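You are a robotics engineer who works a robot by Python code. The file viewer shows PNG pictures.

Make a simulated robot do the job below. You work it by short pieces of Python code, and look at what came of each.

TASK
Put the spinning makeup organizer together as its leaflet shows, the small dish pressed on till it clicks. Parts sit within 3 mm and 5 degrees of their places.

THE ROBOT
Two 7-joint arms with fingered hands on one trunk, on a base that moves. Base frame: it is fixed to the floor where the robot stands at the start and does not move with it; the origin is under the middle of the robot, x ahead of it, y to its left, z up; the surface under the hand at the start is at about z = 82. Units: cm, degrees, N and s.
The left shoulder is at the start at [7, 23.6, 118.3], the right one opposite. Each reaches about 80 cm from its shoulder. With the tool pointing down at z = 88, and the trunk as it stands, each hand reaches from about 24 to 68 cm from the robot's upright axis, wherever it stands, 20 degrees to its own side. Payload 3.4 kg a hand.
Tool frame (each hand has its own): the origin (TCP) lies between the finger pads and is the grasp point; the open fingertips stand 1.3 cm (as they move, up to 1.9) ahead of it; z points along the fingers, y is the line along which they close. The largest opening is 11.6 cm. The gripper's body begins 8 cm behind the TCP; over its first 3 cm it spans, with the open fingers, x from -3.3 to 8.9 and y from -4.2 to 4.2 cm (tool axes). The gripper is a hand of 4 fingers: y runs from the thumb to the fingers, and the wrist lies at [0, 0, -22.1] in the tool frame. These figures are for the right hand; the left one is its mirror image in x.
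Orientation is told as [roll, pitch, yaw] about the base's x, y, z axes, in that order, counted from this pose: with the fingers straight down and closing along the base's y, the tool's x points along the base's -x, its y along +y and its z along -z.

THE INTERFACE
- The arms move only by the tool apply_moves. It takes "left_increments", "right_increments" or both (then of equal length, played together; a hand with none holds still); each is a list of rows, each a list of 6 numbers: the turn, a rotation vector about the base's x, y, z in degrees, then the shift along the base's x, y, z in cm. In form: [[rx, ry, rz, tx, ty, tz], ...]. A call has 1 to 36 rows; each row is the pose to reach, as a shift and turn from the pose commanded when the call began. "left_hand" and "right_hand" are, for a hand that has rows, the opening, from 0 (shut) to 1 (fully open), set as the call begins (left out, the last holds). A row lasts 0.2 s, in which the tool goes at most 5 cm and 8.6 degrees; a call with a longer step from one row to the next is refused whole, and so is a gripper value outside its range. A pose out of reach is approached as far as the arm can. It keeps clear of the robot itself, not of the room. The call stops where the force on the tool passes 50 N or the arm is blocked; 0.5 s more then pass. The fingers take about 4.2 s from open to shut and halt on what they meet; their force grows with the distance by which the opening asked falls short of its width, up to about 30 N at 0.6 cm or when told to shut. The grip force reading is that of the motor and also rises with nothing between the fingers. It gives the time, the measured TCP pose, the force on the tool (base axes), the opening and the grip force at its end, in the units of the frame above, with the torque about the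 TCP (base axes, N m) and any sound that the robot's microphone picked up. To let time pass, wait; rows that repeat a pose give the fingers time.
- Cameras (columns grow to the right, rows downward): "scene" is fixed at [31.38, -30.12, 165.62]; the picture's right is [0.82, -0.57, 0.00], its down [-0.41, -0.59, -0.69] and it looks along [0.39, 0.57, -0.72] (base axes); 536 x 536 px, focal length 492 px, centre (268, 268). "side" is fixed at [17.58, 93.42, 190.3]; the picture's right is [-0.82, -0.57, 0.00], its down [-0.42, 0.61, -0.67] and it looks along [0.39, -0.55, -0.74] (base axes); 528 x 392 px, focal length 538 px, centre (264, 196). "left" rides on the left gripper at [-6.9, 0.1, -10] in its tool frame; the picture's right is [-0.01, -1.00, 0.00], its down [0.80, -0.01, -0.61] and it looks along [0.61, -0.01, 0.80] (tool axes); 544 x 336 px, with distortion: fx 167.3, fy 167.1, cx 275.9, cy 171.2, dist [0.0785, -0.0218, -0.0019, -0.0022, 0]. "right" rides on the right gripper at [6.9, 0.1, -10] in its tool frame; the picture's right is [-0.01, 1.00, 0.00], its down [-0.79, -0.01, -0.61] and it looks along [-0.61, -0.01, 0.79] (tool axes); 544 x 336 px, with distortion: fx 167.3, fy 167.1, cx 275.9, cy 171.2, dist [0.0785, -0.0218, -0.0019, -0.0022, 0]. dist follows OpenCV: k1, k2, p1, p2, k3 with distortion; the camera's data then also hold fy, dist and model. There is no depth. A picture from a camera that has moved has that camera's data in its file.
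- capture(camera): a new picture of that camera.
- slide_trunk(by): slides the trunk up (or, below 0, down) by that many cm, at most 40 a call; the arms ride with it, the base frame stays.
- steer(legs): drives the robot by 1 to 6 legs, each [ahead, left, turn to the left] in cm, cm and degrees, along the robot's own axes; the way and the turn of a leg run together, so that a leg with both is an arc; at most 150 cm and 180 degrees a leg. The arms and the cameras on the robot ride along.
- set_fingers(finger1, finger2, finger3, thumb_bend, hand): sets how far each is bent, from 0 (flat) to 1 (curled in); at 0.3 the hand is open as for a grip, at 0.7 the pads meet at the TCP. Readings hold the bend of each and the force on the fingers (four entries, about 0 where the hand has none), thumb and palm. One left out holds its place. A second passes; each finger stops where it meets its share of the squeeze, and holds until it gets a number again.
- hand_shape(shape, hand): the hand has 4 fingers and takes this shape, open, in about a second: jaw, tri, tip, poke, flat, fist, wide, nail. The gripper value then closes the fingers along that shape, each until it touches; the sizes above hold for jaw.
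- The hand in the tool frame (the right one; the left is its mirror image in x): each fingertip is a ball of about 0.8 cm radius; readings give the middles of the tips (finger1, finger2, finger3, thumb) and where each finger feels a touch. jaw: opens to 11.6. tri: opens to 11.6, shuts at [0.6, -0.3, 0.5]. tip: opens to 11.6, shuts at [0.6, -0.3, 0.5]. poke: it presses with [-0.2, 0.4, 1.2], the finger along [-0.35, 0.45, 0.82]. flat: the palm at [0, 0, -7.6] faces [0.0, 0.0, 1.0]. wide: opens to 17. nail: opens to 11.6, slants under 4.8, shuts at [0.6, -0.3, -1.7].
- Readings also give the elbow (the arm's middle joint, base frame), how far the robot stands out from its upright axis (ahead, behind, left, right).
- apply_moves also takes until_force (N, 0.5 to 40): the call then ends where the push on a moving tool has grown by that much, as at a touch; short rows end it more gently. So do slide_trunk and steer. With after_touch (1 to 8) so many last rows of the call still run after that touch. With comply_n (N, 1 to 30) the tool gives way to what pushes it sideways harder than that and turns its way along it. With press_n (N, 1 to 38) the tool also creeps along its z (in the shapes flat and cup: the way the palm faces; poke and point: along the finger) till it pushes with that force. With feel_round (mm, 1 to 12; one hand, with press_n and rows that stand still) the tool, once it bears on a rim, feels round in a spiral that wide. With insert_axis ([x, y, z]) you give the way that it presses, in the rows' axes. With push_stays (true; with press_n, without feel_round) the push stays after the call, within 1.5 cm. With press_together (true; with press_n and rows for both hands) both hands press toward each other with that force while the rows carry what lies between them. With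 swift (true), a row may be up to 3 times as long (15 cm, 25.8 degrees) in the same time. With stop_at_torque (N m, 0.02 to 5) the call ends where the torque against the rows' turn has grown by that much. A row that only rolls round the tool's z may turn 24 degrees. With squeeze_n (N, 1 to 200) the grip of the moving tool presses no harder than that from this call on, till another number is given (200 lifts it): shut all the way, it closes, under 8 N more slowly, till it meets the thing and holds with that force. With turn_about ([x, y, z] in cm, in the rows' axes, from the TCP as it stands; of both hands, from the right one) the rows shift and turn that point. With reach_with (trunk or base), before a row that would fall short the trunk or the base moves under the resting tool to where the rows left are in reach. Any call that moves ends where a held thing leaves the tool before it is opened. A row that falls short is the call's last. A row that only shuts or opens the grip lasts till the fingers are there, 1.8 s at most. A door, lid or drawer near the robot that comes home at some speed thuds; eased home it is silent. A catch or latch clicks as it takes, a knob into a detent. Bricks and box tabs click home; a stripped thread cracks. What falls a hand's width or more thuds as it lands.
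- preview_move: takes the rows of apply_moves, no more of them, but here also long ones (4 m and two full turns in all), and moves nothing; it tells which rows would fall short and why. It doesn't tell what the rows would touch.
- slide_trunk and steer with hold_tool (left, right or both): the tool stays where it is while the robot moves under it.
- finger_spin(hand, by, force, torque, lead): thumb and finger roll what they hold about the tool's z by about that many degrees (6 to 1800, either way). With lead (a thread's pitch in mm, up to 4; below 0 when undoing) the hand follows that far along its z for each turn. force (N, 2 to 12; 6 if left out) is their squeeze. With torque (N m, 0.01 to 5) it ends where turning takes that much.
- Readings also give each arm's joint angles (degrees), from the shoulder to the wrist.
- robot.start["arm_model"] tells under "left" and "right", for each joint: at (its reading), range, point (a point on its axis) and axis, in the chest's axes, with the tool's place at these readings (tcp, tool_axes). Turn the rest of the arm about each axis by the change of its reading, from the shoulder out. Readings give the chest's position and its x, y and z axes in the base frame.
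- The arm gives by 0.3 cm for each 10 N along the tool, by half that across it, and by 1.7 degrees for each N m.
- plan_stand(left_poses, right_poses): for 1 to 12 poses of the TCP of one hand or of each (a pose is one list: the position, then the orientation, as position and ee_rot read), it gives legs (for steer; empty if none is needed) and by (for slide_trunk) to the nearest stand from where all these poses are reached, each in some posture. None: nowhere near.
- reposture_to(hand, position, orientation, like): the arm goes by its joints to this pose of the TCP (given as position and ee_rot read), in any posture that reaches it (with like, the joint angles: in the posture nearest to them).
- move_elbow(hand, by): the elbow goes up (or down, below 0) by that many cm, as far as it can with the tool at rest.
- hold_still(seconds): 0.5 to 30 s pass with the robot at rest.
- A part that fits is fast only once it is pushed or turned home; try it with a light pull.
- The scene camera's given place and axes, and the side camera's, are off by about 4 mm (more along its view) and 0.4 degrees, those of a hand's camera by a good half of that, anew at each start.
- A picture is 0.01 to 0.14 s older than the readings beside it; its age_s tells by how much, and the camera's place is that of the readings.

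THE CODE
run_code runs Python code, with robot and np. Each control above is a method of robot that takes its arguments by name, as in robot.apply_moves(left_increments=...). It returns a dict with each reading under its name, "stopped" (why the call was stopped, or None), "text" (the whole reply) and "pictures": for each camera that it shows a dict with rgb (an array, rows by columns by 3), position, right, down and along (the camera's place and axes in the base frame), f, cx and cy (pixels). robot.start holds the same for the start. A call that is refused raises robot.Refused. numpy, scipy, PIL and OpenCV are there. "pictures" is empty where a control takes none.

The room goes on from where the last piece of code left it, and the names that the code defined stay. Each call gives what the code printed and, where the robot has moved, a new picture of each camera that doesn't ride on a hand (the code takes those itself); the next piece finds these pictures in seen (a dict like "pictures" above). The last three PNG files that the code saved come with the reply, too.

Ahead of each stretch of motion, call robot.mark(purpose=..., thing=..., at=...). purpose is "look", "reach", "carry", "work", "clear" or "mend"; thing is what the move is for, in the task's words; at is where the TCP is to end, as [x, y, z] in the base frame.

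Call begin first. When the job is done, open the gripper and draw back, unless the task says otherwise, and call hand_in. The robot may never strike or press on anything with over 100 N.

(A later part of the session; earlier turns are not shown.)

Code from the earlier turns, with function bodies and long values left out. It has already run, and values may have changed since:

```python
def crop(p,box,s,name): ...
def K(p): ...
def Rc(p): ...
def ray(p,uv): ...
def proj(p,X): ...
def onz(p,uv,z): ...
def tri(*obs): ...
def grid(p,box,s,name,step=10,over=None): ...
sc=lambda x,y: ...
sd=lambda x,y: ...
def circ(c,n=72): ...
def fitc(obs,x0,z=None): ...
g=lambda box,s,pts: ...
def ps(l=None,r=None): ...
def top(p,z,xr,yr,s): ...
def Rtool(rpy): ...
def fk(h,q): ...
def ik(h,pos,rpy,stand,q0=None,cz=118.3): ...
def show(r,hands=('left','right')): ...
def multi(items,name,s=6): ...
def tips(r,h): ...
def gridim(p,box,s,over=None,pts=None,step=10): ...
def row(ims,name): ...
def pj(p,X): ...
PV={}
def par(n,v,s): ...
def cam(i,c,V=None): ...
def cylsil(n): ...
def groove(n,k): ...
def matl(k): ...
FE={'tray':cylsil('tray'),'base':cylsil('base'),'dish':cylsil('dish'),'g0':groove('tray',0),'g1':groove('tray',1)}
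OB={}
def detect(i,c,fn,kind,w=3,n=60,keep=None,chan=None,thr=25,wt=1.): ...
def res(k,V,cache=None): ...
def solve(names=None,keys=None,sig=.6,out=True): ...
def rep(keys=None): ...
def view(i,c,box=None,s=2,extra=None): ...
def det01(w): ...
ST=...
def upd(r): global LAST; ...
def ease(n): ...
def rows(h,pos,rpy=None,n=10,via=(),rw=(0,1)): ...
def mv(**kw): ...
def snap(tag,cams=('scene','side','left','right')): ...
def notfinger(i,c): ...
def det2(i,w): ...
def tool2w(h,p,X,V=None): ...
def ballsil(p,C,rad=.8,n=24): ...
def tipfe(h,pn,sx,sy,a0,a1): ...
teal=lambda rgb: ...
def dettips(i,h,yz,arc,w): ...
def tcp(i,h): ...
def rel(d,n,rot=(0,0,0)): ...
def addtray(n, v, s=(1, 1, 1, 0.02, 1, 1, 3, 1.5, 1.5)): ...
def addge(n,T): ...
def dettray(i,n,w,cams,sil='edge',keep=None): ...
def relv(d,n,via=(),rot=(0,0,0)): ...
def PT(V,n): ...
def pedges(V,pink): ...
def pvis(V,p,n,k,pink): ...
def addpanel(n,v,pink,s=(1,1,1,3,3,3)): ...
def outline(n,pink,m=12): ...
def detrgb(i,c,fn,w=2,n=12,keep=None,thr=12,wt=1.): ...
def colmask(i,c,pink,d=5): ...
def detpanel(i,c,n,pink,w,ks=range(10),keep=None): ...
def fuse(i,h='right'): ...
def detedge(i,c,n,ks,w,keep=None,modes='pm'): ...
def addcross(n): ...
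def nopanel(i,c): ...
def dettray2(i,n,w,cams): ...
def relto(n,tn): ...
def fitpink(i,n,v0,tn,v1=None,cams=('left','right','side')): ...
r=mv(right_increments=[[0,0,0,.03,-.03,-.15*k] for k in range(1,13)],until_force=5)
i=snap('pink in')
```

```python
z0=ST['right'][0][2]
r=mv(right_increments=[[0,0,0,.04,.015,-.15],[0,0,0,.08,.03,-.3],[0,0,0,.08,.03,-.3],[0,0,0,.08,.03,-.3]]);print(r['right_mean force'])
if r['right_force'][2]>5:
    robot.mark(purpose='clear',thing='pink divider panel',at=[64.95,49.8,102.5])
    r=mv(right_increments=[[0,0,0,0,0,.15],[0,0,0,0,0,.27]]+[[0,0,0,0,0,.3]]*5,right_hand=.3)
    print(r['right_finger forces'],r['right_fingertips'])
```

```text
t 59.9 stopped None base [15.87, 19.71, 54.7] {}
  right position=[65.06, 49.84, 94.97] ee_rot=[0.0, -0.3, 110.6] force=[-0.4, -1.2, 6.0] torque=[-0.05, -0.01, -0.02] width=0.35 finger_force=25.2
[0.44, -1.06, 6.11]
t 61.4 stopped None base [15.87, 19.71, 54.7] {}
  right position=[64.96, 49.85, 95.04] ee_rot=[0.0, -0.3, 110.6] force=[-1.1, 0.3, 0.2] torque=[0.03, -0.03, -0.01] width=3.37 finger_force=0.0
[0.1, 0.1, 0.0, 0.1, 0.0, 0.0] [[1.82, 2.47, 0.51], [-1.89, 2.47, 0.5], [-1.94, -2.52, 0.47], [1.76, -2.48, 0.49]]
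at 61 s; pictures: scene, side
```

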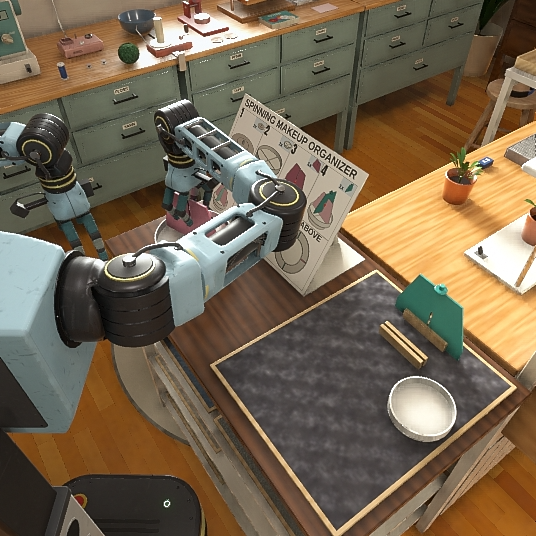

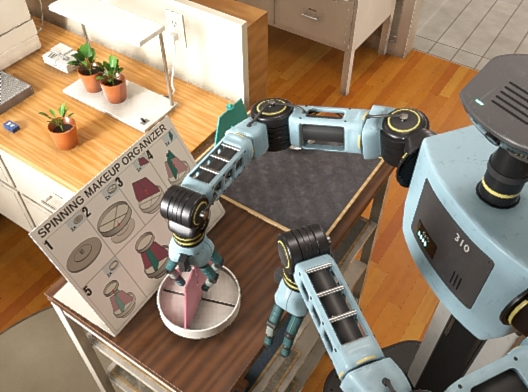

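```python
i=snap('pink released');fuse(i)
fitpink(i,'pink12',[64.93,49.98,98.79,110.06,0,0],'tray11')
if abs(PV['pink12'][4])<3.5:
    robot.mark(purpose='clear',thing='pink divider panel',at=[64.95,49.85,101])
    r=mv(right_increments=[[0,0,0,0,0,z] for z in(.5,1.7,3.2,4.8,6.2)])
    robot.mark(purpose='reach',thing='green divider panel',at=[92.38,1.72,92.2])
    a=rows('right',[92.38,1.72,100],[0,0,90.8],24,via=[[65,48,104.5],[72,14,104],[92.38,1.72,104]])
    print(robot.preview_move(right_increments=a)['text'])
    r=mv(right_increments=a)
    j=snap('over green');fuse(j)
    row([view(j,'right',(190,0,360,260),4,outline('green0',False)),view(i,'right',(200,0,350,260),4)],'a.png')
```

```text
snap 12
fused [65.06 49.89 95.08] [ 6.0000e-02 -3.0000e-01  1.1062e+02]
pink12 [64.94, 50.07, 98.74, 109.94, 0.28, 0.04] +- [0.03, 0.05, 0.04, 0.15, 0.22, 0.23]
left12 [0.02, -0.09, 0.01, -0.05, -0.01, -0.0] +- [0.06, 0.05, 0.08, 0.09, 0.09, 0.05]
right12 [0.17, -0.02, 0.02, -0.01, -0.06, 0.02] +- [0.03, 0.03, 0.02, 0.09, 0.09, 0.09]
top along,across,above floor [ 1.1300e-01 -7.0000e-03  1.1959e+01]
bot along,across,above floor [ 0.104  0.057 -1.06 ]
bot- along,across,above floor [-8.371  0.083 -1.054]
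bot+ along,across,above floor [ 8.579  0.032 -1.066]
yaw diff -0.17 lean [0.28 0.04]
t 63.0 stopped None base [15.87, 19.71, 54.7] {}
  right position=[65.01, 49.88, 101.24] ee_rot=[0.0, -0.4, 110.7] force=[0.6, 1.0, 0.6] torque=[-0.02, -0.01, 0.0] width=3.37 finger_force=0.1
every row is in reach
right fingertips at the last pose, as now bent (base frame): [[90.0, -0.3, 99.5], [89.9, 3.5, 99.4], [94.9, 3.6, 99.5], [95.0, -0.1, 99.5]]
t 68.5 stopped None base [15.87, 19.71, 54.7] {}
  right position=[92.36, 1.49, 99.94] ee_rot=[-0.2, 0.4, 91.1] force=[-0.5, -1.0, -0.5] torque=[0.05, 0.03, 0.01] width=3.37 finger_force=0.0
snap 13
fused [92.38  1.5  99.89] [-0.18  0.32 91.1 ]
at 68 s; pictures: scene, side, a.png
```

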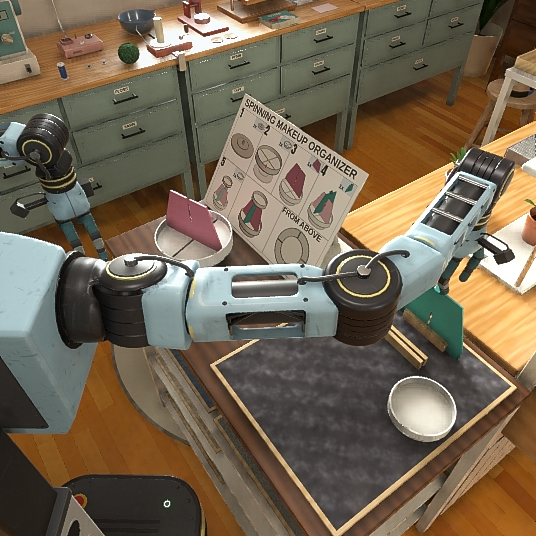

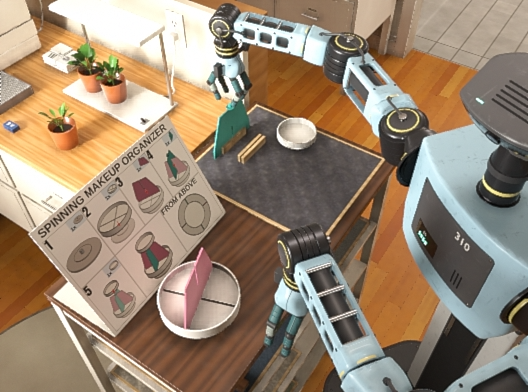

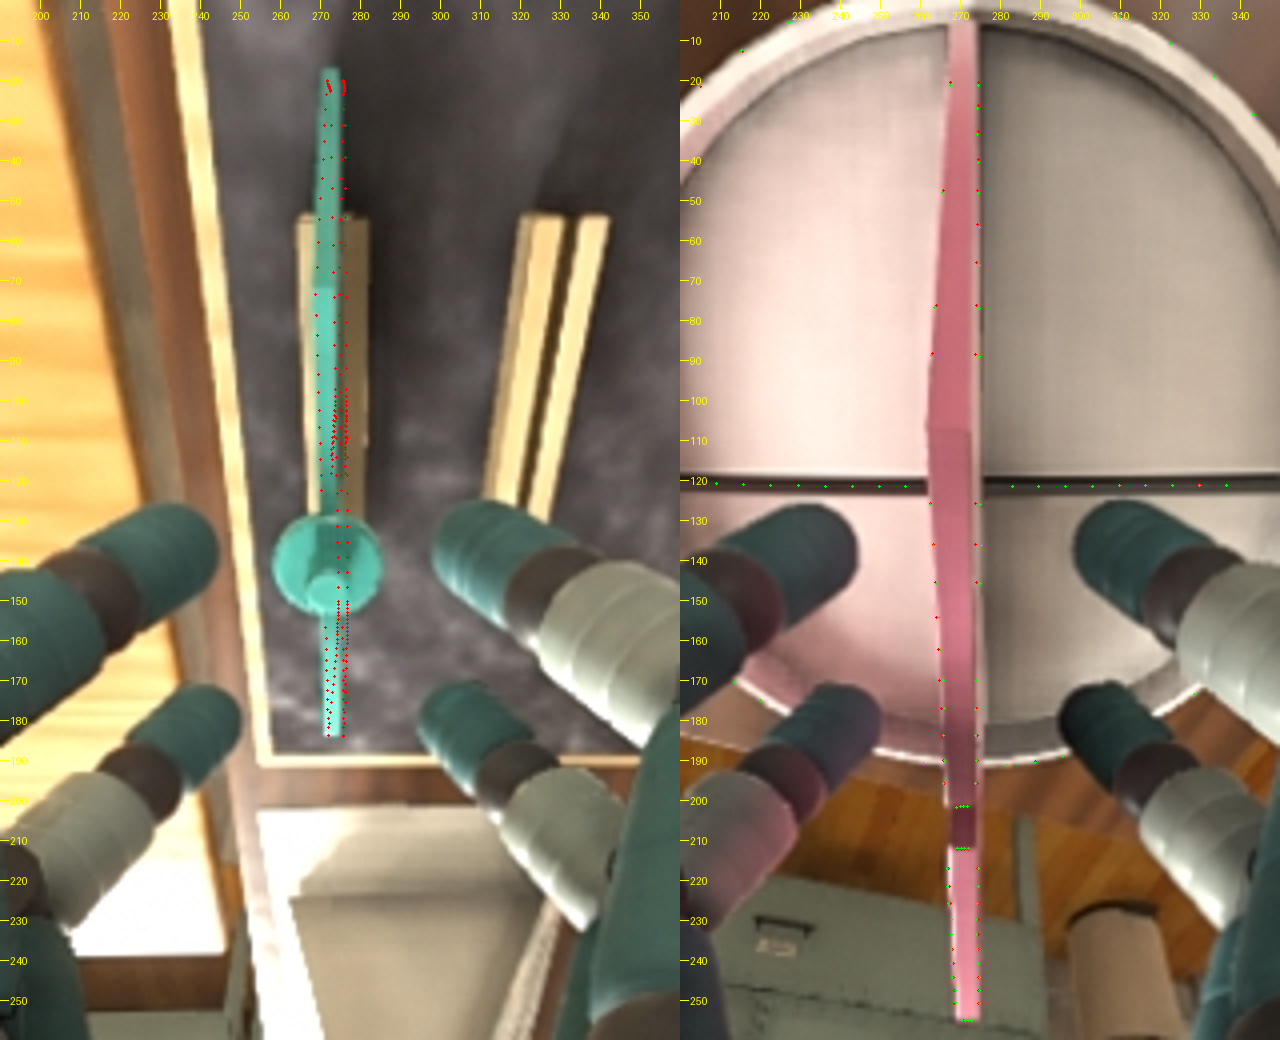

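```python
addcross('green0');par('right13',[0]*6,[.1]*3+[.1]*3);par('collar',[1.45,.3,.5,1.6],[.2,.3,.1,.4])
def addcollar(n):
    def f(V,p,t):
        Rm,o=PT(V,n);a=t*2*np.pi;nn=np.c_[np.cos(a),np.sin(a)];c=Rm.T@(p['position']-o);R_,h=V['collar'][:2]
        return np.c_[R_*nn,np.where(((c[:2]-R_*nn)*nn).sum(1)>0,0,h)]@Rm.T+o
    FE[n+'_col']=f
addcollar('green0')
for w in(2.5,1.5):
    detedge(13,'right','green0',[5,6,7],w,modes='pm')
    for j in(0,3):detrgb(13,'right',f'green0_x{j}',w+1,4,thr=3)
    for i,c in[(13,'right'),(6,'right'),(9,'scene'),(13,'side'),(1,'right')]:detrgb(i,c,'green0_col',w,24)
    for i,c in[(9,'scene'),(13,'side')]:
        for k in(0,1,4,5):
            if not pvis(PV,cam(i,c),'green0',k,False)[2]:detrgb(i,c,f'green0_{k}near',w,8)
            else:detect(i,c,f'green0_{k}mid','bright',w,8,thr=15)
    detect(13,'right','dish','sil',w,40,keep=notfinger(13,'right'))
    for k in range(4):detect(13,'right',f'm{k}','bright',w,24,thr=35,keep=notfinger(13,'right'))
    solve(['green0','collar','right13'],[k for k in OB if k[2][:5]=='green' or k[0]==13],sig=.4,out=w<2)
ST['right']=tcp(13,'right');print(ST['right']);v=PV['green0']
print('knob top',tri((cam(13,'right'),(271.5,148)),(cam(6,'right'),(34,87.5)),(cam(1,'right'),(288,235)),(cam(9,'scene'),(442.3,285.5))))
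robot.mark(purpose='reach',thing='green divider panel',at=[v[0],v[1],93.2])
r=mv(right_increments=rows('right',[v[0],v[1],93.2],[0,0,90.7],7))
r=mv(right_increments=[[0]*6],right_hand=0,squeeze_n=25)
print(r['right_finger forces'],r['right_fingertips'],r['right_touch'],r['right_mean force'])
i=snap('green gripped');fuse(i)
row([view(i,'right',(190,0,360,260),3.5,outline('green0',False)),view(i,'side',(145,235,255,350),6),view(i,'scene',(145,180,245,285),6)],'a.png')
```

```text
green0 [92.35, 1.72, 95.78, 90.64, 0.49, 0.12] +- [0.02, 0.01, 0.02, 0.11, 0.16, 0.1]
collar [1.17, 0.34, 0.5, 1.6] +- [0.02, 0.03, 0.1, 0.4]
right13 [0.11, 0.04, 0.12, 0.01, -0.02, -0.06] +- [0.03, 0.03, 0.03, 0.07, 0.05, 0.06]
(array([92.28573548,  1.61296527, 99.75680794]), array([-0.11342198,  0.23518205, 91.06728006]))
knob top (array([92.37,  1.75, 97.03]), [array([ 0.3, -0.3]), array([ 0.9, -0.7]), array([0.7, 0.6]), array([0.3, 0.2])])
t 70.4 stopped None base [15.87, 19.71, 54.7] {}
  right position=[92.48, 1.75, 93.25] ee_rot=[-0.1, 0.3, 90.6] force=[-1.2, -0.7, 0.4] torque=[0.03, 0.04, 0.01] width=3.37 finger_force=0.1
t 72.5 stopped None base [15.87, 19.71, 54.7] {}
  right position=[92.51, 1.76, 93.21] ee_rot=[-0.1, 0.3, 90.6] force=[0.0, -1.3, -0.4] torque=[-0.02, 0.02, 0.01] width=0.0 finger_force=24.6
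[23.9, 23.1, 22.5, 0.0, 24.6, 0.0] [[1.88, 0.63, 0.44], [-1.85, 0.76, 0.43], [-1.91, -0.6, 0.41], [1.77, -0.56, 0.43]] [[1.88, 0.29, 0.38], [-1.91, 0.21, 0.37], [-1.95, -0.21, 0.31], [1.8, -0.07, 0.43]] [-0.11, 0.01, -0.01]
snap 14
fused [92.52  1.69 93.23] [-0.13  0.32 90.65]
at 72 s; pictures: scene, side, a.png
```

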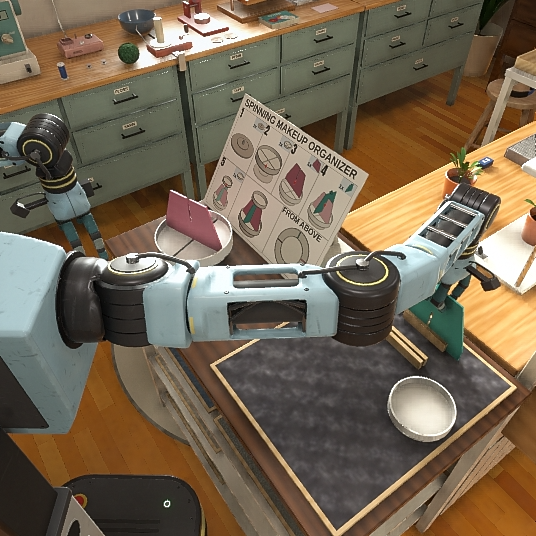

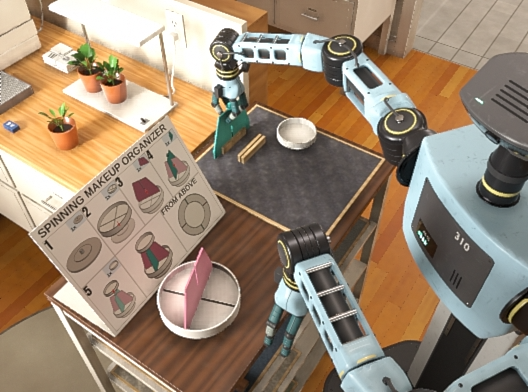

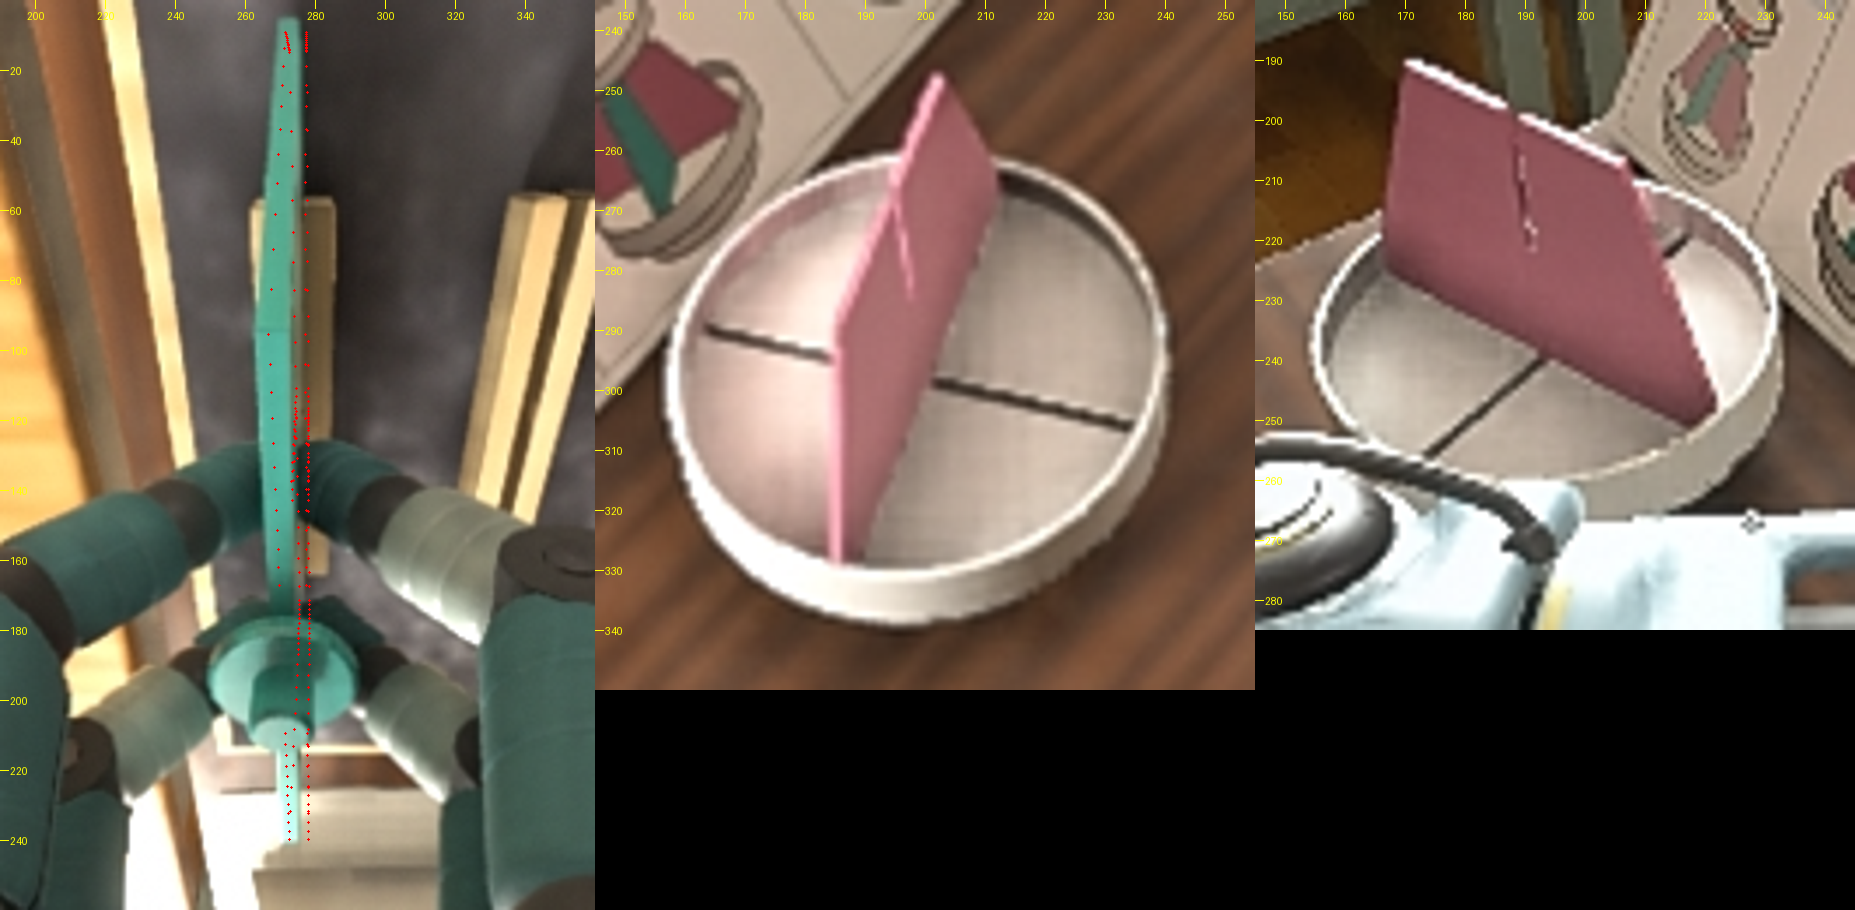

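```python
def detfixed(i,c,n,pink,w,ks,keep=None):
    p=cam(i,c)
    for k in ks:
        m=4 if k in(1,4) else 10
        if not pvis(PV,p,n,k,pink)[2]:detrgb(i,c,f'{n}_{k}near',w,m,keep)
        else:detect(i,c,f'{n}_{k}mid','bright',w,m,keep,thr=15)
addpanel('pink14',PV['pink12'].copy(),True,(1,1,.1,.5,3,.15));addcross('pink14');addtray('tray14',PV['tray6'].copy(),(.1,.1,.05,.01,1,1,5,.5,.5))
for w in(2,1.4):
    dettray2(14,'tray14',w,('left','side','scene'));detect(14,'left','m0','bright',w,24,thr=35,keep=notfinger(14,'left'))
    for c in('scene','side'):detfixed(14,c,'pink14',True,w,[0,5,6,7])
    detpanel(14,'left','pink14',True,w,[0,5],keep=lambda uv,X:uv[1]<258)
    solve(['pink14','tray14','left14'],[k for k in OB if k[0]==14],sig=.3,out=w<2)
relto('pink14','tray14')
robot.mark(purpose='carry',thing='green divider panel',at=[64.95,50.0,96.3])
a=rows('right',[64.95,50.0,110.3],[0,0,200.1],32,via=[[92.5,1.7,100],[90,2,106],[72,10,111.5],[65,49.5,112.5]],rw=(.2,.95))
t=robot.preview_move(right_increments=a)['text'];print(t,np.round(a[:9],1))
```

```text
pink14 [64.92, 50.04, 98.69, 109.92, 0.3, 0.05] +- [0.04, 0.05, 0.06, 0.32, 0.74, 0.15]
tray14 [64.95, 49.98, 88.56, 9.01, -0.0, -0.0, 20.15, -0.05, 0.12] +- [0.03, 0.02, 0.03, 0.01, 1.0, 1.0, 0.39, 0.34, 0.3]
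left14 [0.01, -0.04, -0.0, -0.09, -0.04, -0.03] +- [0.03, 0.03, 0.04, 0.06, 0.06, 0.05]
top along,across,above floor [7.2000e-02 4.0000e-03 1.1876e+01]
bot along,across,above floor [ 0.062  0.072 -1.142]
bot- along,across,above floor [-8.413  0.105 -1.135]
bot+ along,across,above floor [ 8.537  0.038 -1.149]
yaw diff -0.23 lean [0.3  0.05]
every row is in reach
right fingertips at the last pose, as now bent (base frame): [[67.0, 50.0, 110.1], [63.4, 48.7, 110.1], [63.0, 50.0, 110.1], [66.4, 51.2, 110.1]] [[ 0.   0.   0.  -0.   0.   0.2]
 [ 0.   0.   0.  -0.   0.   0.7]
 [ 0.   0.   0.  -0.   0.   1.5]
 [ 0.   0.   0.  -0.1  0.   2.7]
 [ 0.   0.   0.  -0.2  0.   4.2]
 [ 0.   0.   0.  -0.4  0.   6. ]
 [ 0.   0.   0.2 -0.7  0.1  8.1]
 [ 0.   0.   1.2 -1.6  0.2 10.3]
 [ 0.   0.   3.1 -3.4  0.8 12. ]]
at 72 s; pictures: scene, side
```

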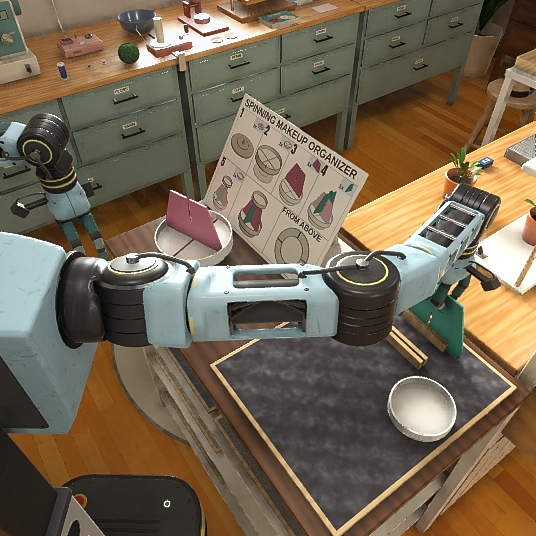

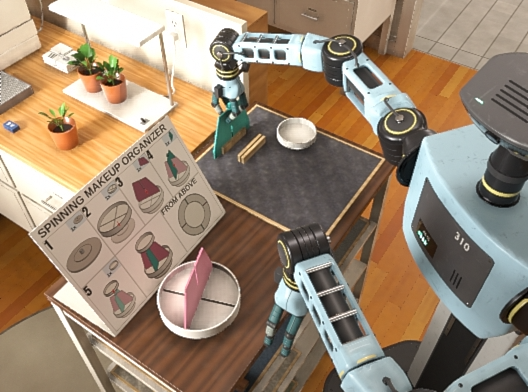

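```python
r=mv(right_increments=a);print(r['right_joint angles'],r['right_elbow'],r['chest position'],r['left_position'])
i=snap('green over pink');fuse(i)
addpanel('green15',[*ST['right'][0][:2],ST['right'][0][2]+2.55,200.1,0,0],False,(1,1,1,2,3,.4));addcross('green15');addcollar('green15')
ex=np.vstack([outline('green15',False),outline('pink14',True)])
row([view(i,'right',(180,0,370,250),4.5,ex)],'a.png');row([view(i,'side',(140,215,260,345),6,ex),view(i,'scene',(140,135,240,265),6,ex),view(i,'left',(220,170,340,280),5,ex)],'b.png')
```

```text
t 79.3 stopped None base [15.87, 19.71, 54.7] {}
  right position=[65.02, 50.11, 110.55] ee_rot=[0.1, -0.3, -160.0] force=[-0.3, 0.7, -0.2] torque=[-0.03, 0.01, -0.01] width=0.0 finger_force=25.1
[-48.2, 146.1, 52.4, 80.4, -54.8, 86.4, -21.4] [61.67, 19.62, 133.15] [16.79, 19.92, 118.57] [41.04, 48.65, 100.02]
snap 15
fused [ 65.01  50.14 110.58] [ 1.2000e-01 -3.3000e-01 -1.5994e+02]
at 79 s; pictures: scene, side, a.png, b.png
```

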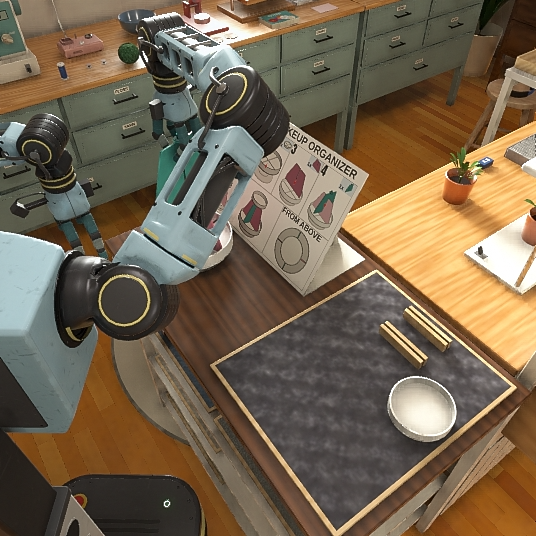

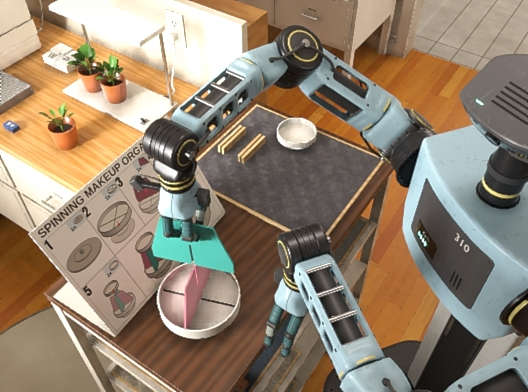

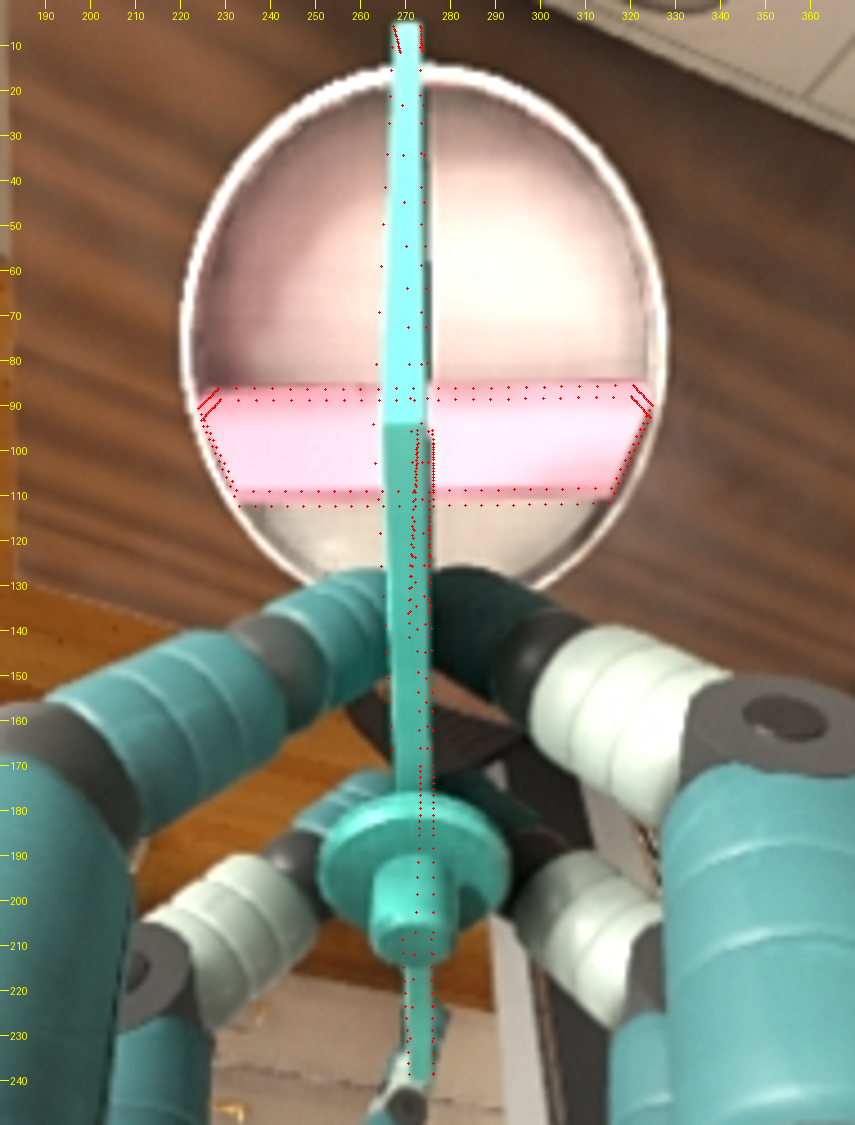

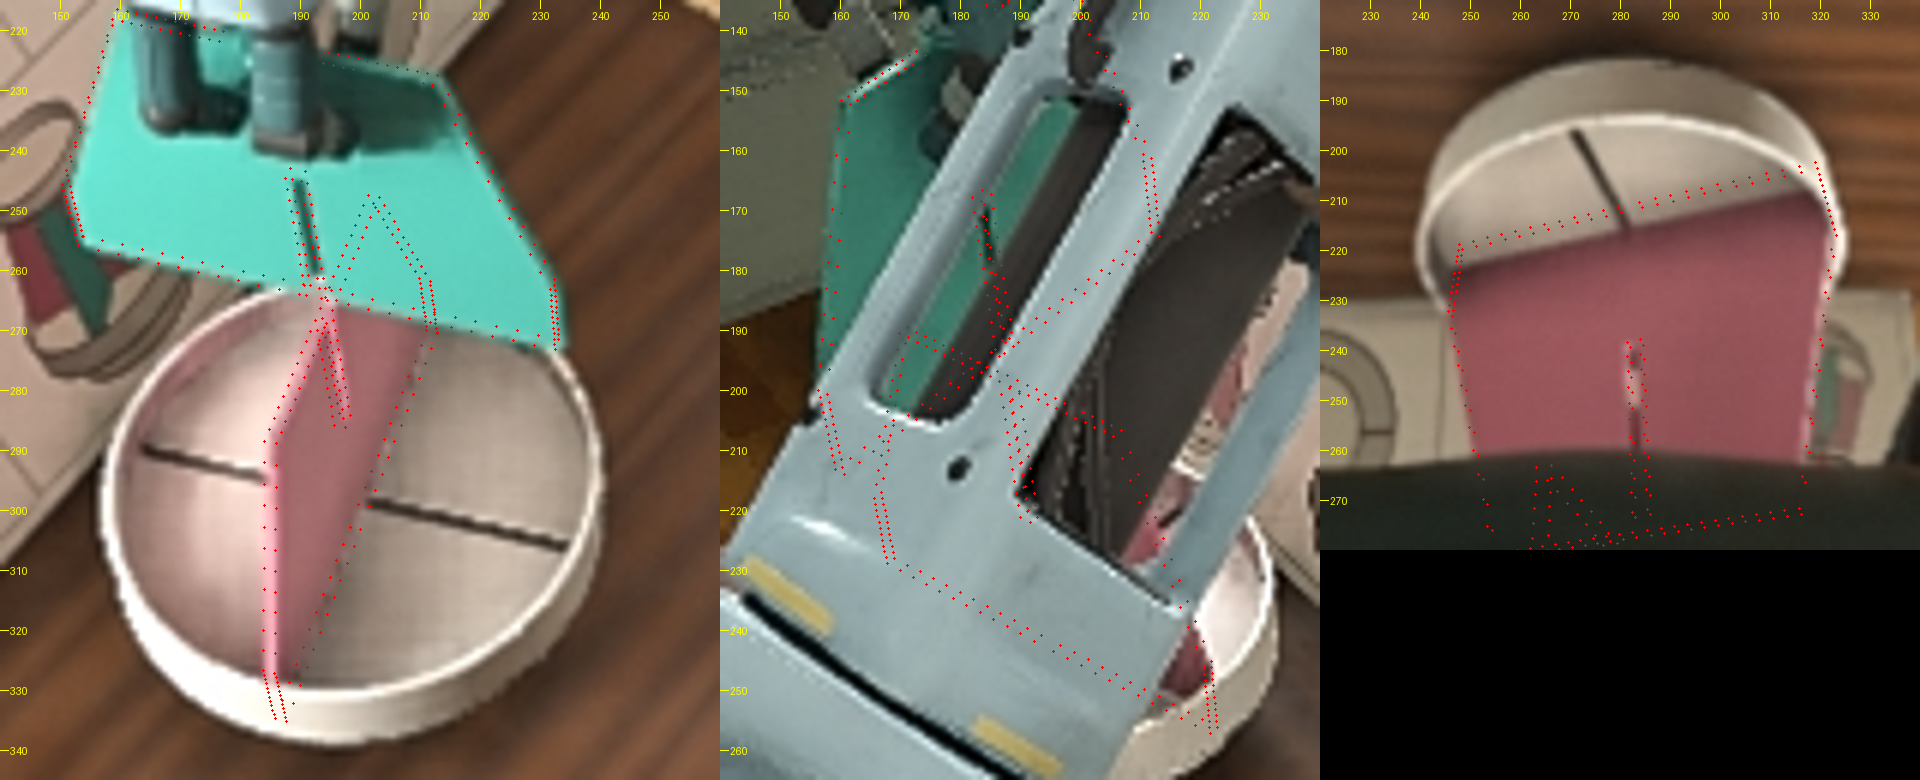

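```python
def relgp(gn,pn):
    Rg,og=PT(PV,gn);Rp,op=PT(PV,pn);H=PV['pshape'][2];b=Rg@[0,0,-H]+og
    pz=op+Rp@[0,0,min(0,b[2]-op[2])]
    print('green bottom - pink axis',(b-pz).round(3),'depth',round(op[2]-b[2],2),'green top - pink top',(og-op).round(3),'yaw diff',round(PV[gn][3]-PV[pn][3]-90,2));return b-pz
def fitgreen(i,gn,pn,tn,v0=None,extra=()):
    if v0 is not None:addpanel(gn,v0,False,(1,1,1,2,3,.4));addcross(gn);addcollar(gn)
    for c in('left','right'):par(f'{c}{i}',[0]*6,[.1]*3+[.1]*3)
    for w in(2.5,1.5,1.4):
        dettray2(i,tn,w,('left','right','side'));detect(i,'left','m0','bright',w,24,thr=35,keep=notfinger(i,'left'))
        detedge(i,'right',gn,[5,6],w);detedge(i,'right',gn,[7],w,keep=lambda uv,X:uv[1]>216);detrgb(i,'right',gn+'_col',w,30,keep=lambda uv,X:uv[1]<203)
        for j in(0,3):detrgb(i,'right',f'{gn}_x{j}',w+1,4,thr=3)
        kf=notfinger(i,'right');detedge(i,'right',pn,[6,7],min(w,1.5),keep=kf)
        for k in(0,5):detrgb(i,'right',f'{pn}_{k}far',min(w,1.5),8,keep=kf,wt=.5)
        p=cam(i,'side')
        for k in range(6):
            vis=pvis(PV,p,gn,k,False)[2]
            detect(i,'side',f'{gn}_{k}'+('far' if vis else 'near'),'edge',w,4 if k in(1,4) else 10,chan=lambda a:a[...,1]-a[...,0],thr=20,wt=.5 if vis else 1,keep=lambda uv,X:X[2]>88.6)
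        detect(i,'side',f'{pn}_0mid','bright',w,10,thr=15);detpanel(i,'left',pn,True,w,[0,5],keep=lambda uv,X:uv[1]<258)
        ks=[k for k in OB if k[0]==i or k[2].startswith(pn) or k[2].startswith(tn)]
        solve([gn,pn,tn,f'left{i}',f'right{i}',*extra],ks,sig=1 if w>2 else .3,out=w<1.45)
    relto(gn,tn);return relgp(gn,pn)
d=fitgreen(15,'green15','pink14','tray14');rep([k for k in OB if k[0]==15]);print(tcp(15,'right'))
row([view(15,'right',(210,0,340,250),4),view(15,'side',(140,215,260,345),7)],'a2.png')
t=robot.preview_move(right_increments=[[0,0,0,0,0,-k] for k in range(1,16)]);print(t['text'],t.keys())
```

```text
green15 [64.91, 50.02, 113.22, 199.71, -0.48, -0.53] +- [0.04, 0.04, 0.05, 0.14, 0.18, 0.24]
pink14 [64.89, 50.03, 98.73, 110.13, -0.05, 0.03] +- [0.03, 0.04, 0.04, 0.21, 0.48, 0.14]
tray14 [64.97, 49.99, 88.55, 9.01, 0.0, -0.0, 20.09, -0.11, 0.19] +- [0.02, 0.02, 0.03, 0.01, 1.0, 1.0, 0.3, 0.3, 0.26]
left15 [0.04, -0.07, 0.0, -0.05, -0.02, -0.01] +- [0.06, 0.06, 0.08, 0.09, 0.09, 0.06]
right15 [0.05, 0.05, 0.22, 0.04, -0.03, -0.03] +- [0.05, 0.05, 0.04, 0.08, 0.09, 0.09]
top along,across,above floor [ 0.04  -0.054 26.405]
bot along,across,above floor [ 0.159 -0.165 13.387]
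bot- along,across,above floor [-8.315 -0.109 13.309]
bot+ along,across,above floor [ 8.634 -0.221 13.465]
yaw diff -0.38 lean [-0.48 -0.53]
green bottom - pink axis [-0.132  0.057  1.47 ] depth -1.47 green top - pink top [ 1.8000e-02 -7.0000e-03  1.4487e+01] yaw diff -0.42
(15, 'left', 'tray14') 32 med 0.04 mad 0.12 | (15, 'left', 'tray14g0') 9 med -0.06 mad 0.11 | (15, 'right', 'tray14') 41 med -0.02 mad 0.09 | (15, 'side', 'tray14') 43 med -0.04 mad 0.12 | (15, 'side', 'tray14g0') 13 med -0.05 mad 0.06 | (15, 'left', 'm0') 14 med -0.06 mad 0.11 | (15, 'right', 'green15_5p') 5 med 0.13 mad 0.13 | (15, 'right', 'green15_5m') 10 med -0.4 mad 0.4 | (15, 'right', 'green15_6p') 10 med 0.14 mad 0.36 | (15, 'right', 'green15_6m') 10 med 0.02 mad 0.28 | (15, 'right', 'green15_7p') 9 med -0.15 mad 0.16 | (15, 'right', 'green15_7m') 9 med -0.04 mad 0.09 | (15, 'right', 'green15_col') 20 med 0.03 mad 0.14 | (15, 'right', 'green15_x0') 4 med -0.08 mad 0.08 | (15, 'right', 'green15_x3') 4 med 0.71 mad 0.71 | (15, 'right', 'pink14_6p') 8 med 0.27 mad 0.27 | (15, 'right', 'pink14_6m') 10 med -0.08 mad 0.09 | (15, 'right', 'pink14_7p') 8 med 0.02 mad 0.07 | (15, 'right', 'pink14_7m') 7 med -0.33 mad 0.33 | (15, 'right', 'pink14_0far') 4 med -0.53 mad 0.53 | (15, 'right', 'pink14_5far') 8 med 0.53 mad 0.53 | (15, 'side', 'green15_0far') 10 med 0.97 mad 0.97 | (15, 'side', 'green15_1far') 4 med 0.05 mad 0.05 | (15, 'side', 'green15_2near') 10 med -0.01 mad 0.05 | (15, 'side', 'green15_3near') 10 med -0.1 mad 0.14 | (15, 'side', 'green15_4near') 4 med -0.11 mad 0.11 | (15, 'side', 'green15_5near') 10 med 0.2 mad 0.2 | (15, 'side', 'pink14_0mid') 5 med -0.03 mad 0.08 | (15, 'left', 'pink14_0far') 8 med 0.06 mad 0.08 | 
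(array([ 64.85468458,  50.05513541, 110.46870695]), array([   0.18036425,   -0.39755281, -159.88584181]))
every row is in reach
right fingertips at the last pose, as now bent (base frame): [[67.0, 50.0, 95.1], [63.4, 48.7, 95.1], [63.0, 50.0, 95.1], [66.4, 51.2, 95.1]] dict_keys(['stopped', 'text', 'every row is in reach', 'right fingertips at the last pose, as now bent (base frame)', 'pictures'])
at 79 s; pictures: scene, side, a2.png
```

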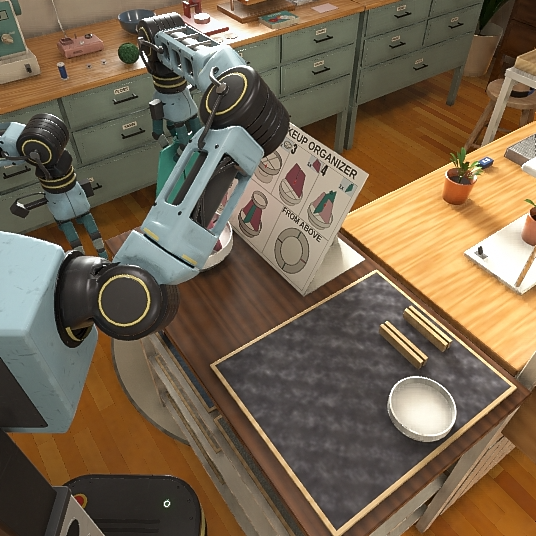

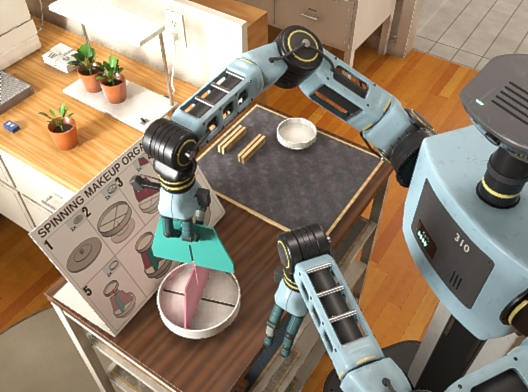

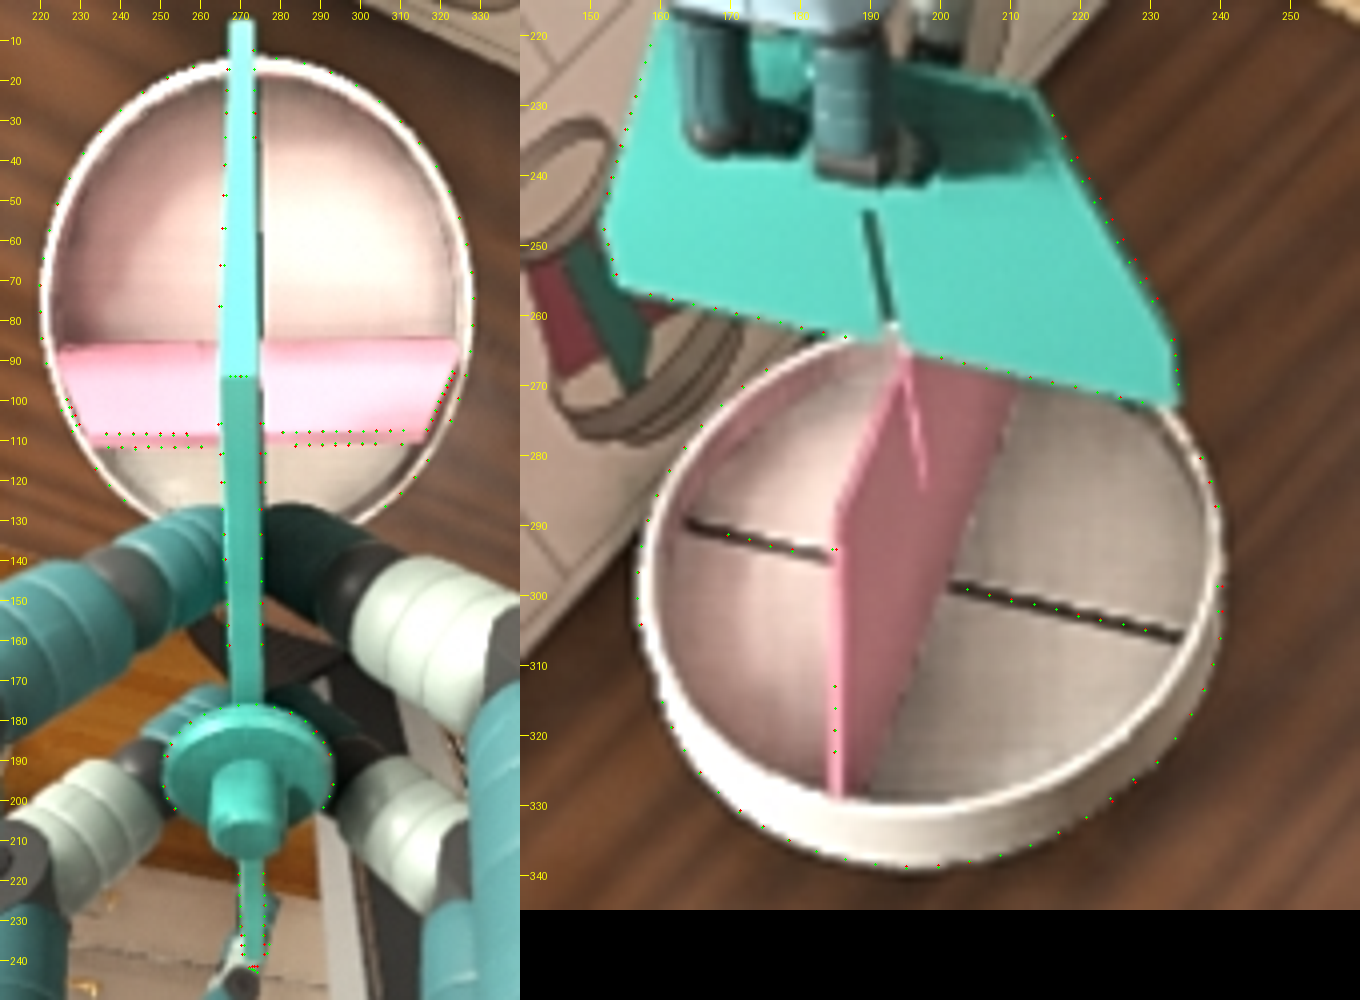

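```python
robot.mark(purpose='work',thing='green divider panel',at=[64.98,50.05,96.0])
zs=np.cumsum([.2,.3,.3,.3,.3,.3,.3,.3]+[.45]*21+[.35,.2])
a=[list(min(1,(k+1)/3)*np.array([-.28,-.1,.4,.07,-.01]))+[-z] for k,z in enumerate(zs)]
r=mv(right_increments=a,until_force=3.5);print(r['right_joint angles'])
i=snap('green sliding');v=PV['green15'].copy();v[2]=tcp(i,'right')[0][2]+2.7;v[3:]=[200.1,0,0];v[0]+=.05
d=fitgreen(i,'green16','pink14','tray14',v);print(tcp(i,'right'))
row([view(i,'right',(160,0,390,250),3.2),view(i,'side',(150,235,250,345),6),view(i,'left',(235,185,330,270),6)],'a3.png')
```

```text
t 85.9 stopped None base [15.87, 19.71, 54.7] {}
  right position=[64.9, 50.01, 98.15] ee_rot=[0.1, -0.4, -159.5] force=[0.9, 0.4, -0.7] torque=[0.01, -0.05, -0.01] width=0.0 finger_force=25.7
[-58.0, 144.8, 46.9, 87.6, -61.4, 70.4, -18.3]
snap 16
green16 [64.89, 50.0, 100.79, 200.14, -0.27, -0.14] +- [0.03, 0.03, 0.06, 0.15, 0.18, 0.28]
pink14 [64.89, 50.04, 98.73, 110.16, 0.01, 0.03] +- [0.02, 0.04, 0.03, 0.2, 0.4, 0.14]
tray14 [64.97, 49.99, 88.55, 9.02, -0.0, -0.0, 20.07, -0.16, 0.21] +- [0.01, 0.01, 0.02, 0.01, 1.0, 1.0, 0.29, 0.26, 0.24]
left16 [0.03, -0.07, 0.02, -0.05, -0.02, -0.02] +- [0.06, 0.06, 0.08, 0.09, 0.09, 0.06]
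right16 [0.01, 0.11, 0.09, 0.02, -0.0, -0.0] +- [0.04, 0.05, 0.04, 0.09, 0.09, 0.1]
top along,across,above floor [ 0.069 -0.038 13.984]
bot along,across,above floor [ 0.1   -0.099  0.966]
bot- along,across,above floor [-8.375 -0.11   0.946]
bot+ along,across,above floor [ 8.575 -0.089  0.986]
yaw diff 0.07 lean [-0.27 -0.14]
green bottom - pink axis [-0.052  0.011 -0.   ] depth 10.95 green top - pink top [-0.    -0.042  2.065] yaw diff -0.02
(array([64.87004177, 50.01905215, 98.09566448]), array([   0.21499825,   -0.41414058, -159.47216391]))
at 86 s; pictures: scene, side, a3.png
```

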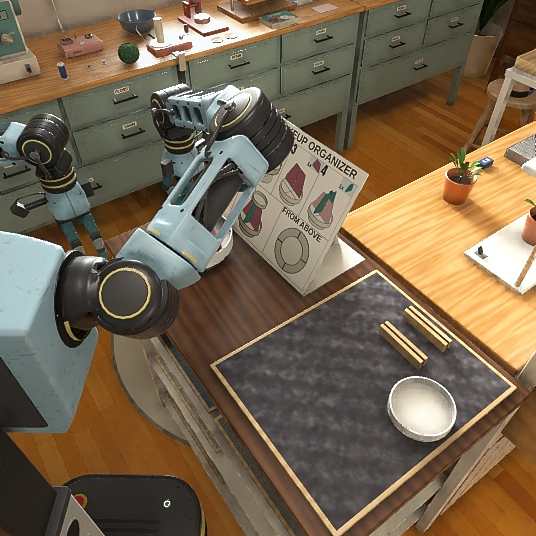

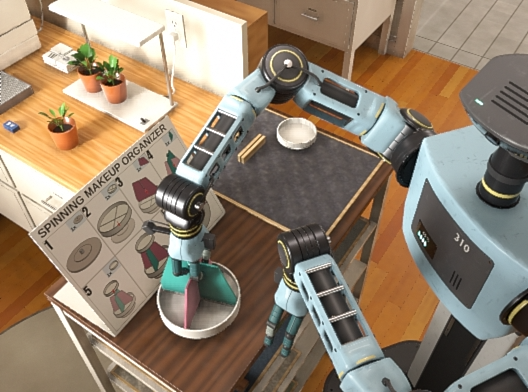

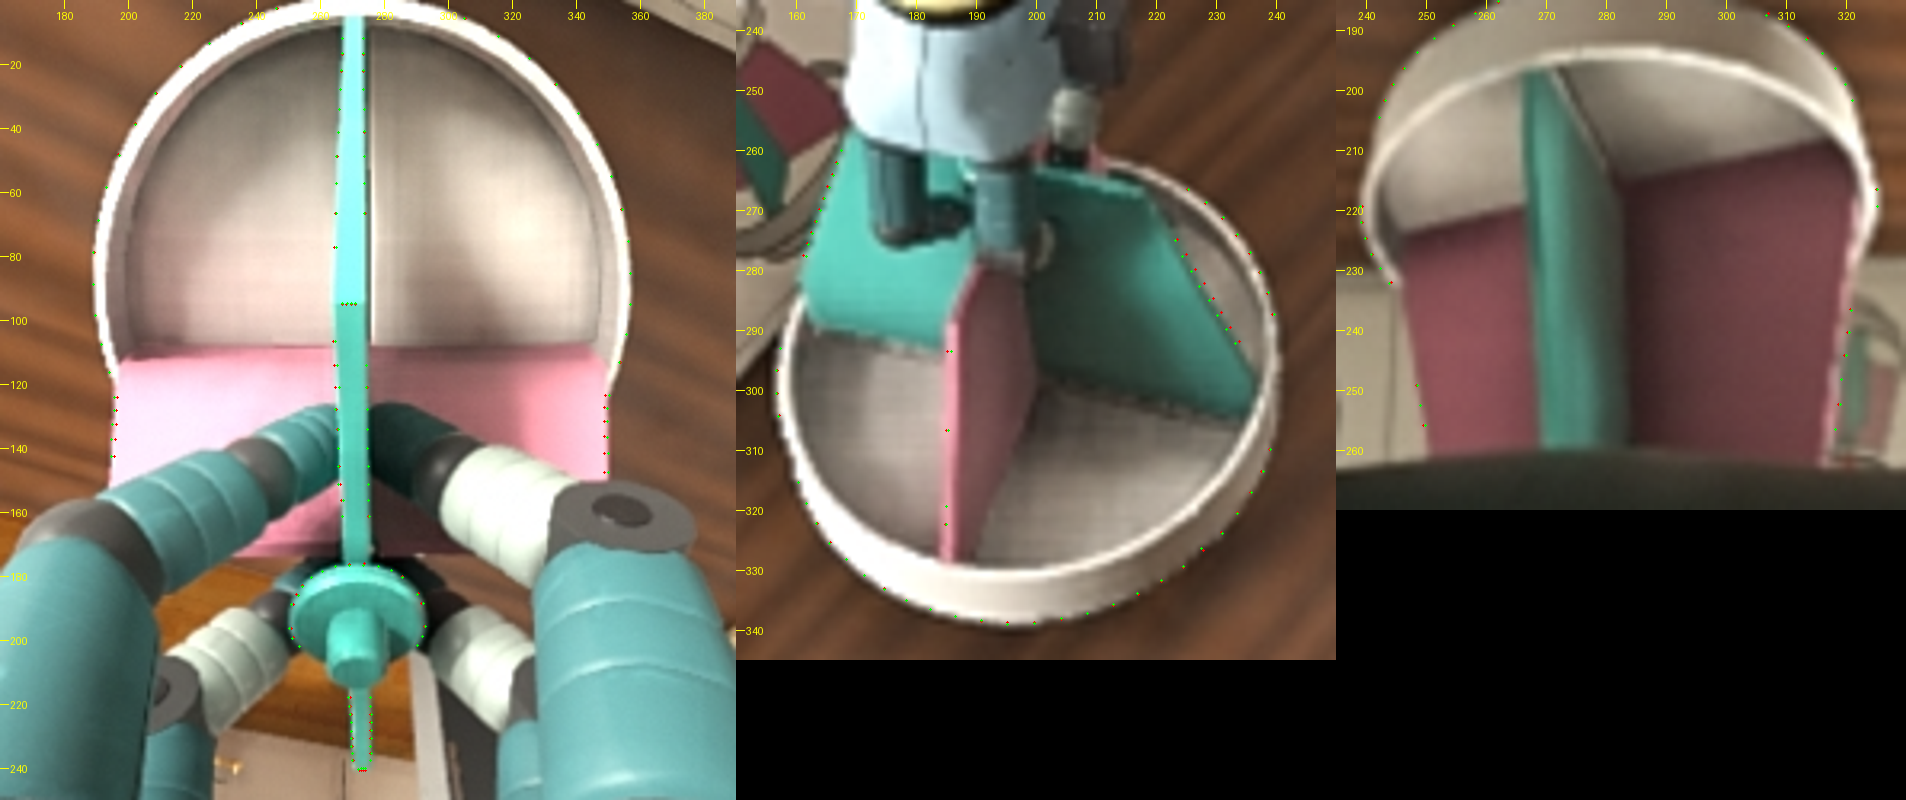

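```python
a=[list(min(1,k/3)*np.array([0,0,0,.115,-.055]))+[-.17*k] for k in range(1,17)]
r=mv(right_increments=a,until_force=6)
i=snap('green in');v=PV['green16'].copy();v[2]=tcp(i,'right')[0][2]+2.7;v[0]+=.08
d=fitgreen(i,'green17','pink14','tray14',v);print(tcp(i,'right'))
row([view(i,'right',(160,0,390,250),3.2),view(i,'side',(150,235,250,345),6),view(i,'left',(235,185,330,270),6)],'a4.png')
```

```text
t 89.4 stopped stopped in row 15 (right hand): the force on the tool changed by as much as was asked; the commanded pose now lies on the row's line, as far along as the tool got base [15.87, 19.71, 54.7] {}
  right position=[65.17, 50.02, 96.14] ee_rot=[0.2, -0.2, -159.5] force=[0.2, 0.9, -0.1] torque=[0.07, -0.1, 0.0] width=0.0 finger_force=25.3
snap 17
green17 [65.04, 49.94, 98.85, 200.41, -0.14, -0.22] +- [0.02, 0.03, 0.04, 0.14, 0.19, 0.3]
pink14 [64.89, 50.05, 98.73, 110.09, 0.01, 0.03] +- [0.02, 0.03, 0.03, 0.18, 0.37, 0.14]
tray14 [64.97, 49.98, 88.55, 9.02, 0.0, -0.0, 20.04, -0.2, 0.23] +- [0.01, 0.01, 0.02, 0.01, 1.0, 1.0, 0.28, 0.22, 0.22]
left17 [0.16, -0.1, 0.02, -0.07, -0.1, 0.04] +- [0.06, 0.06, 0.08, 0.09, 0.09, 0.06]
right17 [-0.06, 0.14, 0.07, 0.04, 0.02, 0.01] +- [0.04, 0.03, 0.03, 0.09, 0.09, 0.1]
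top along,across,above floor [-0.056  0.065 12.034]
bot along,across,above floor [-0.006  0.033 -0.985]
bot- along,across,above floor [-8.481 -0.022 -1.017]
bot+ along,across,above floor [ 8.469  0.088 -0.953]
yaw diff 0.37 lean [-0.14 -0.22]
green bottom - pink axis [ 0.096 -0.084 -0.   ] depth 12.9 green top - pink top [ 0.154 -0.105  0.116] yaw diff 0.32
(array([65.03527217, 49.94885119, 96.10541363]), array([   0.19641803,   -0.36770883, -159.43642398]))
at 89 s; pictures: scene, side, a4.png
```

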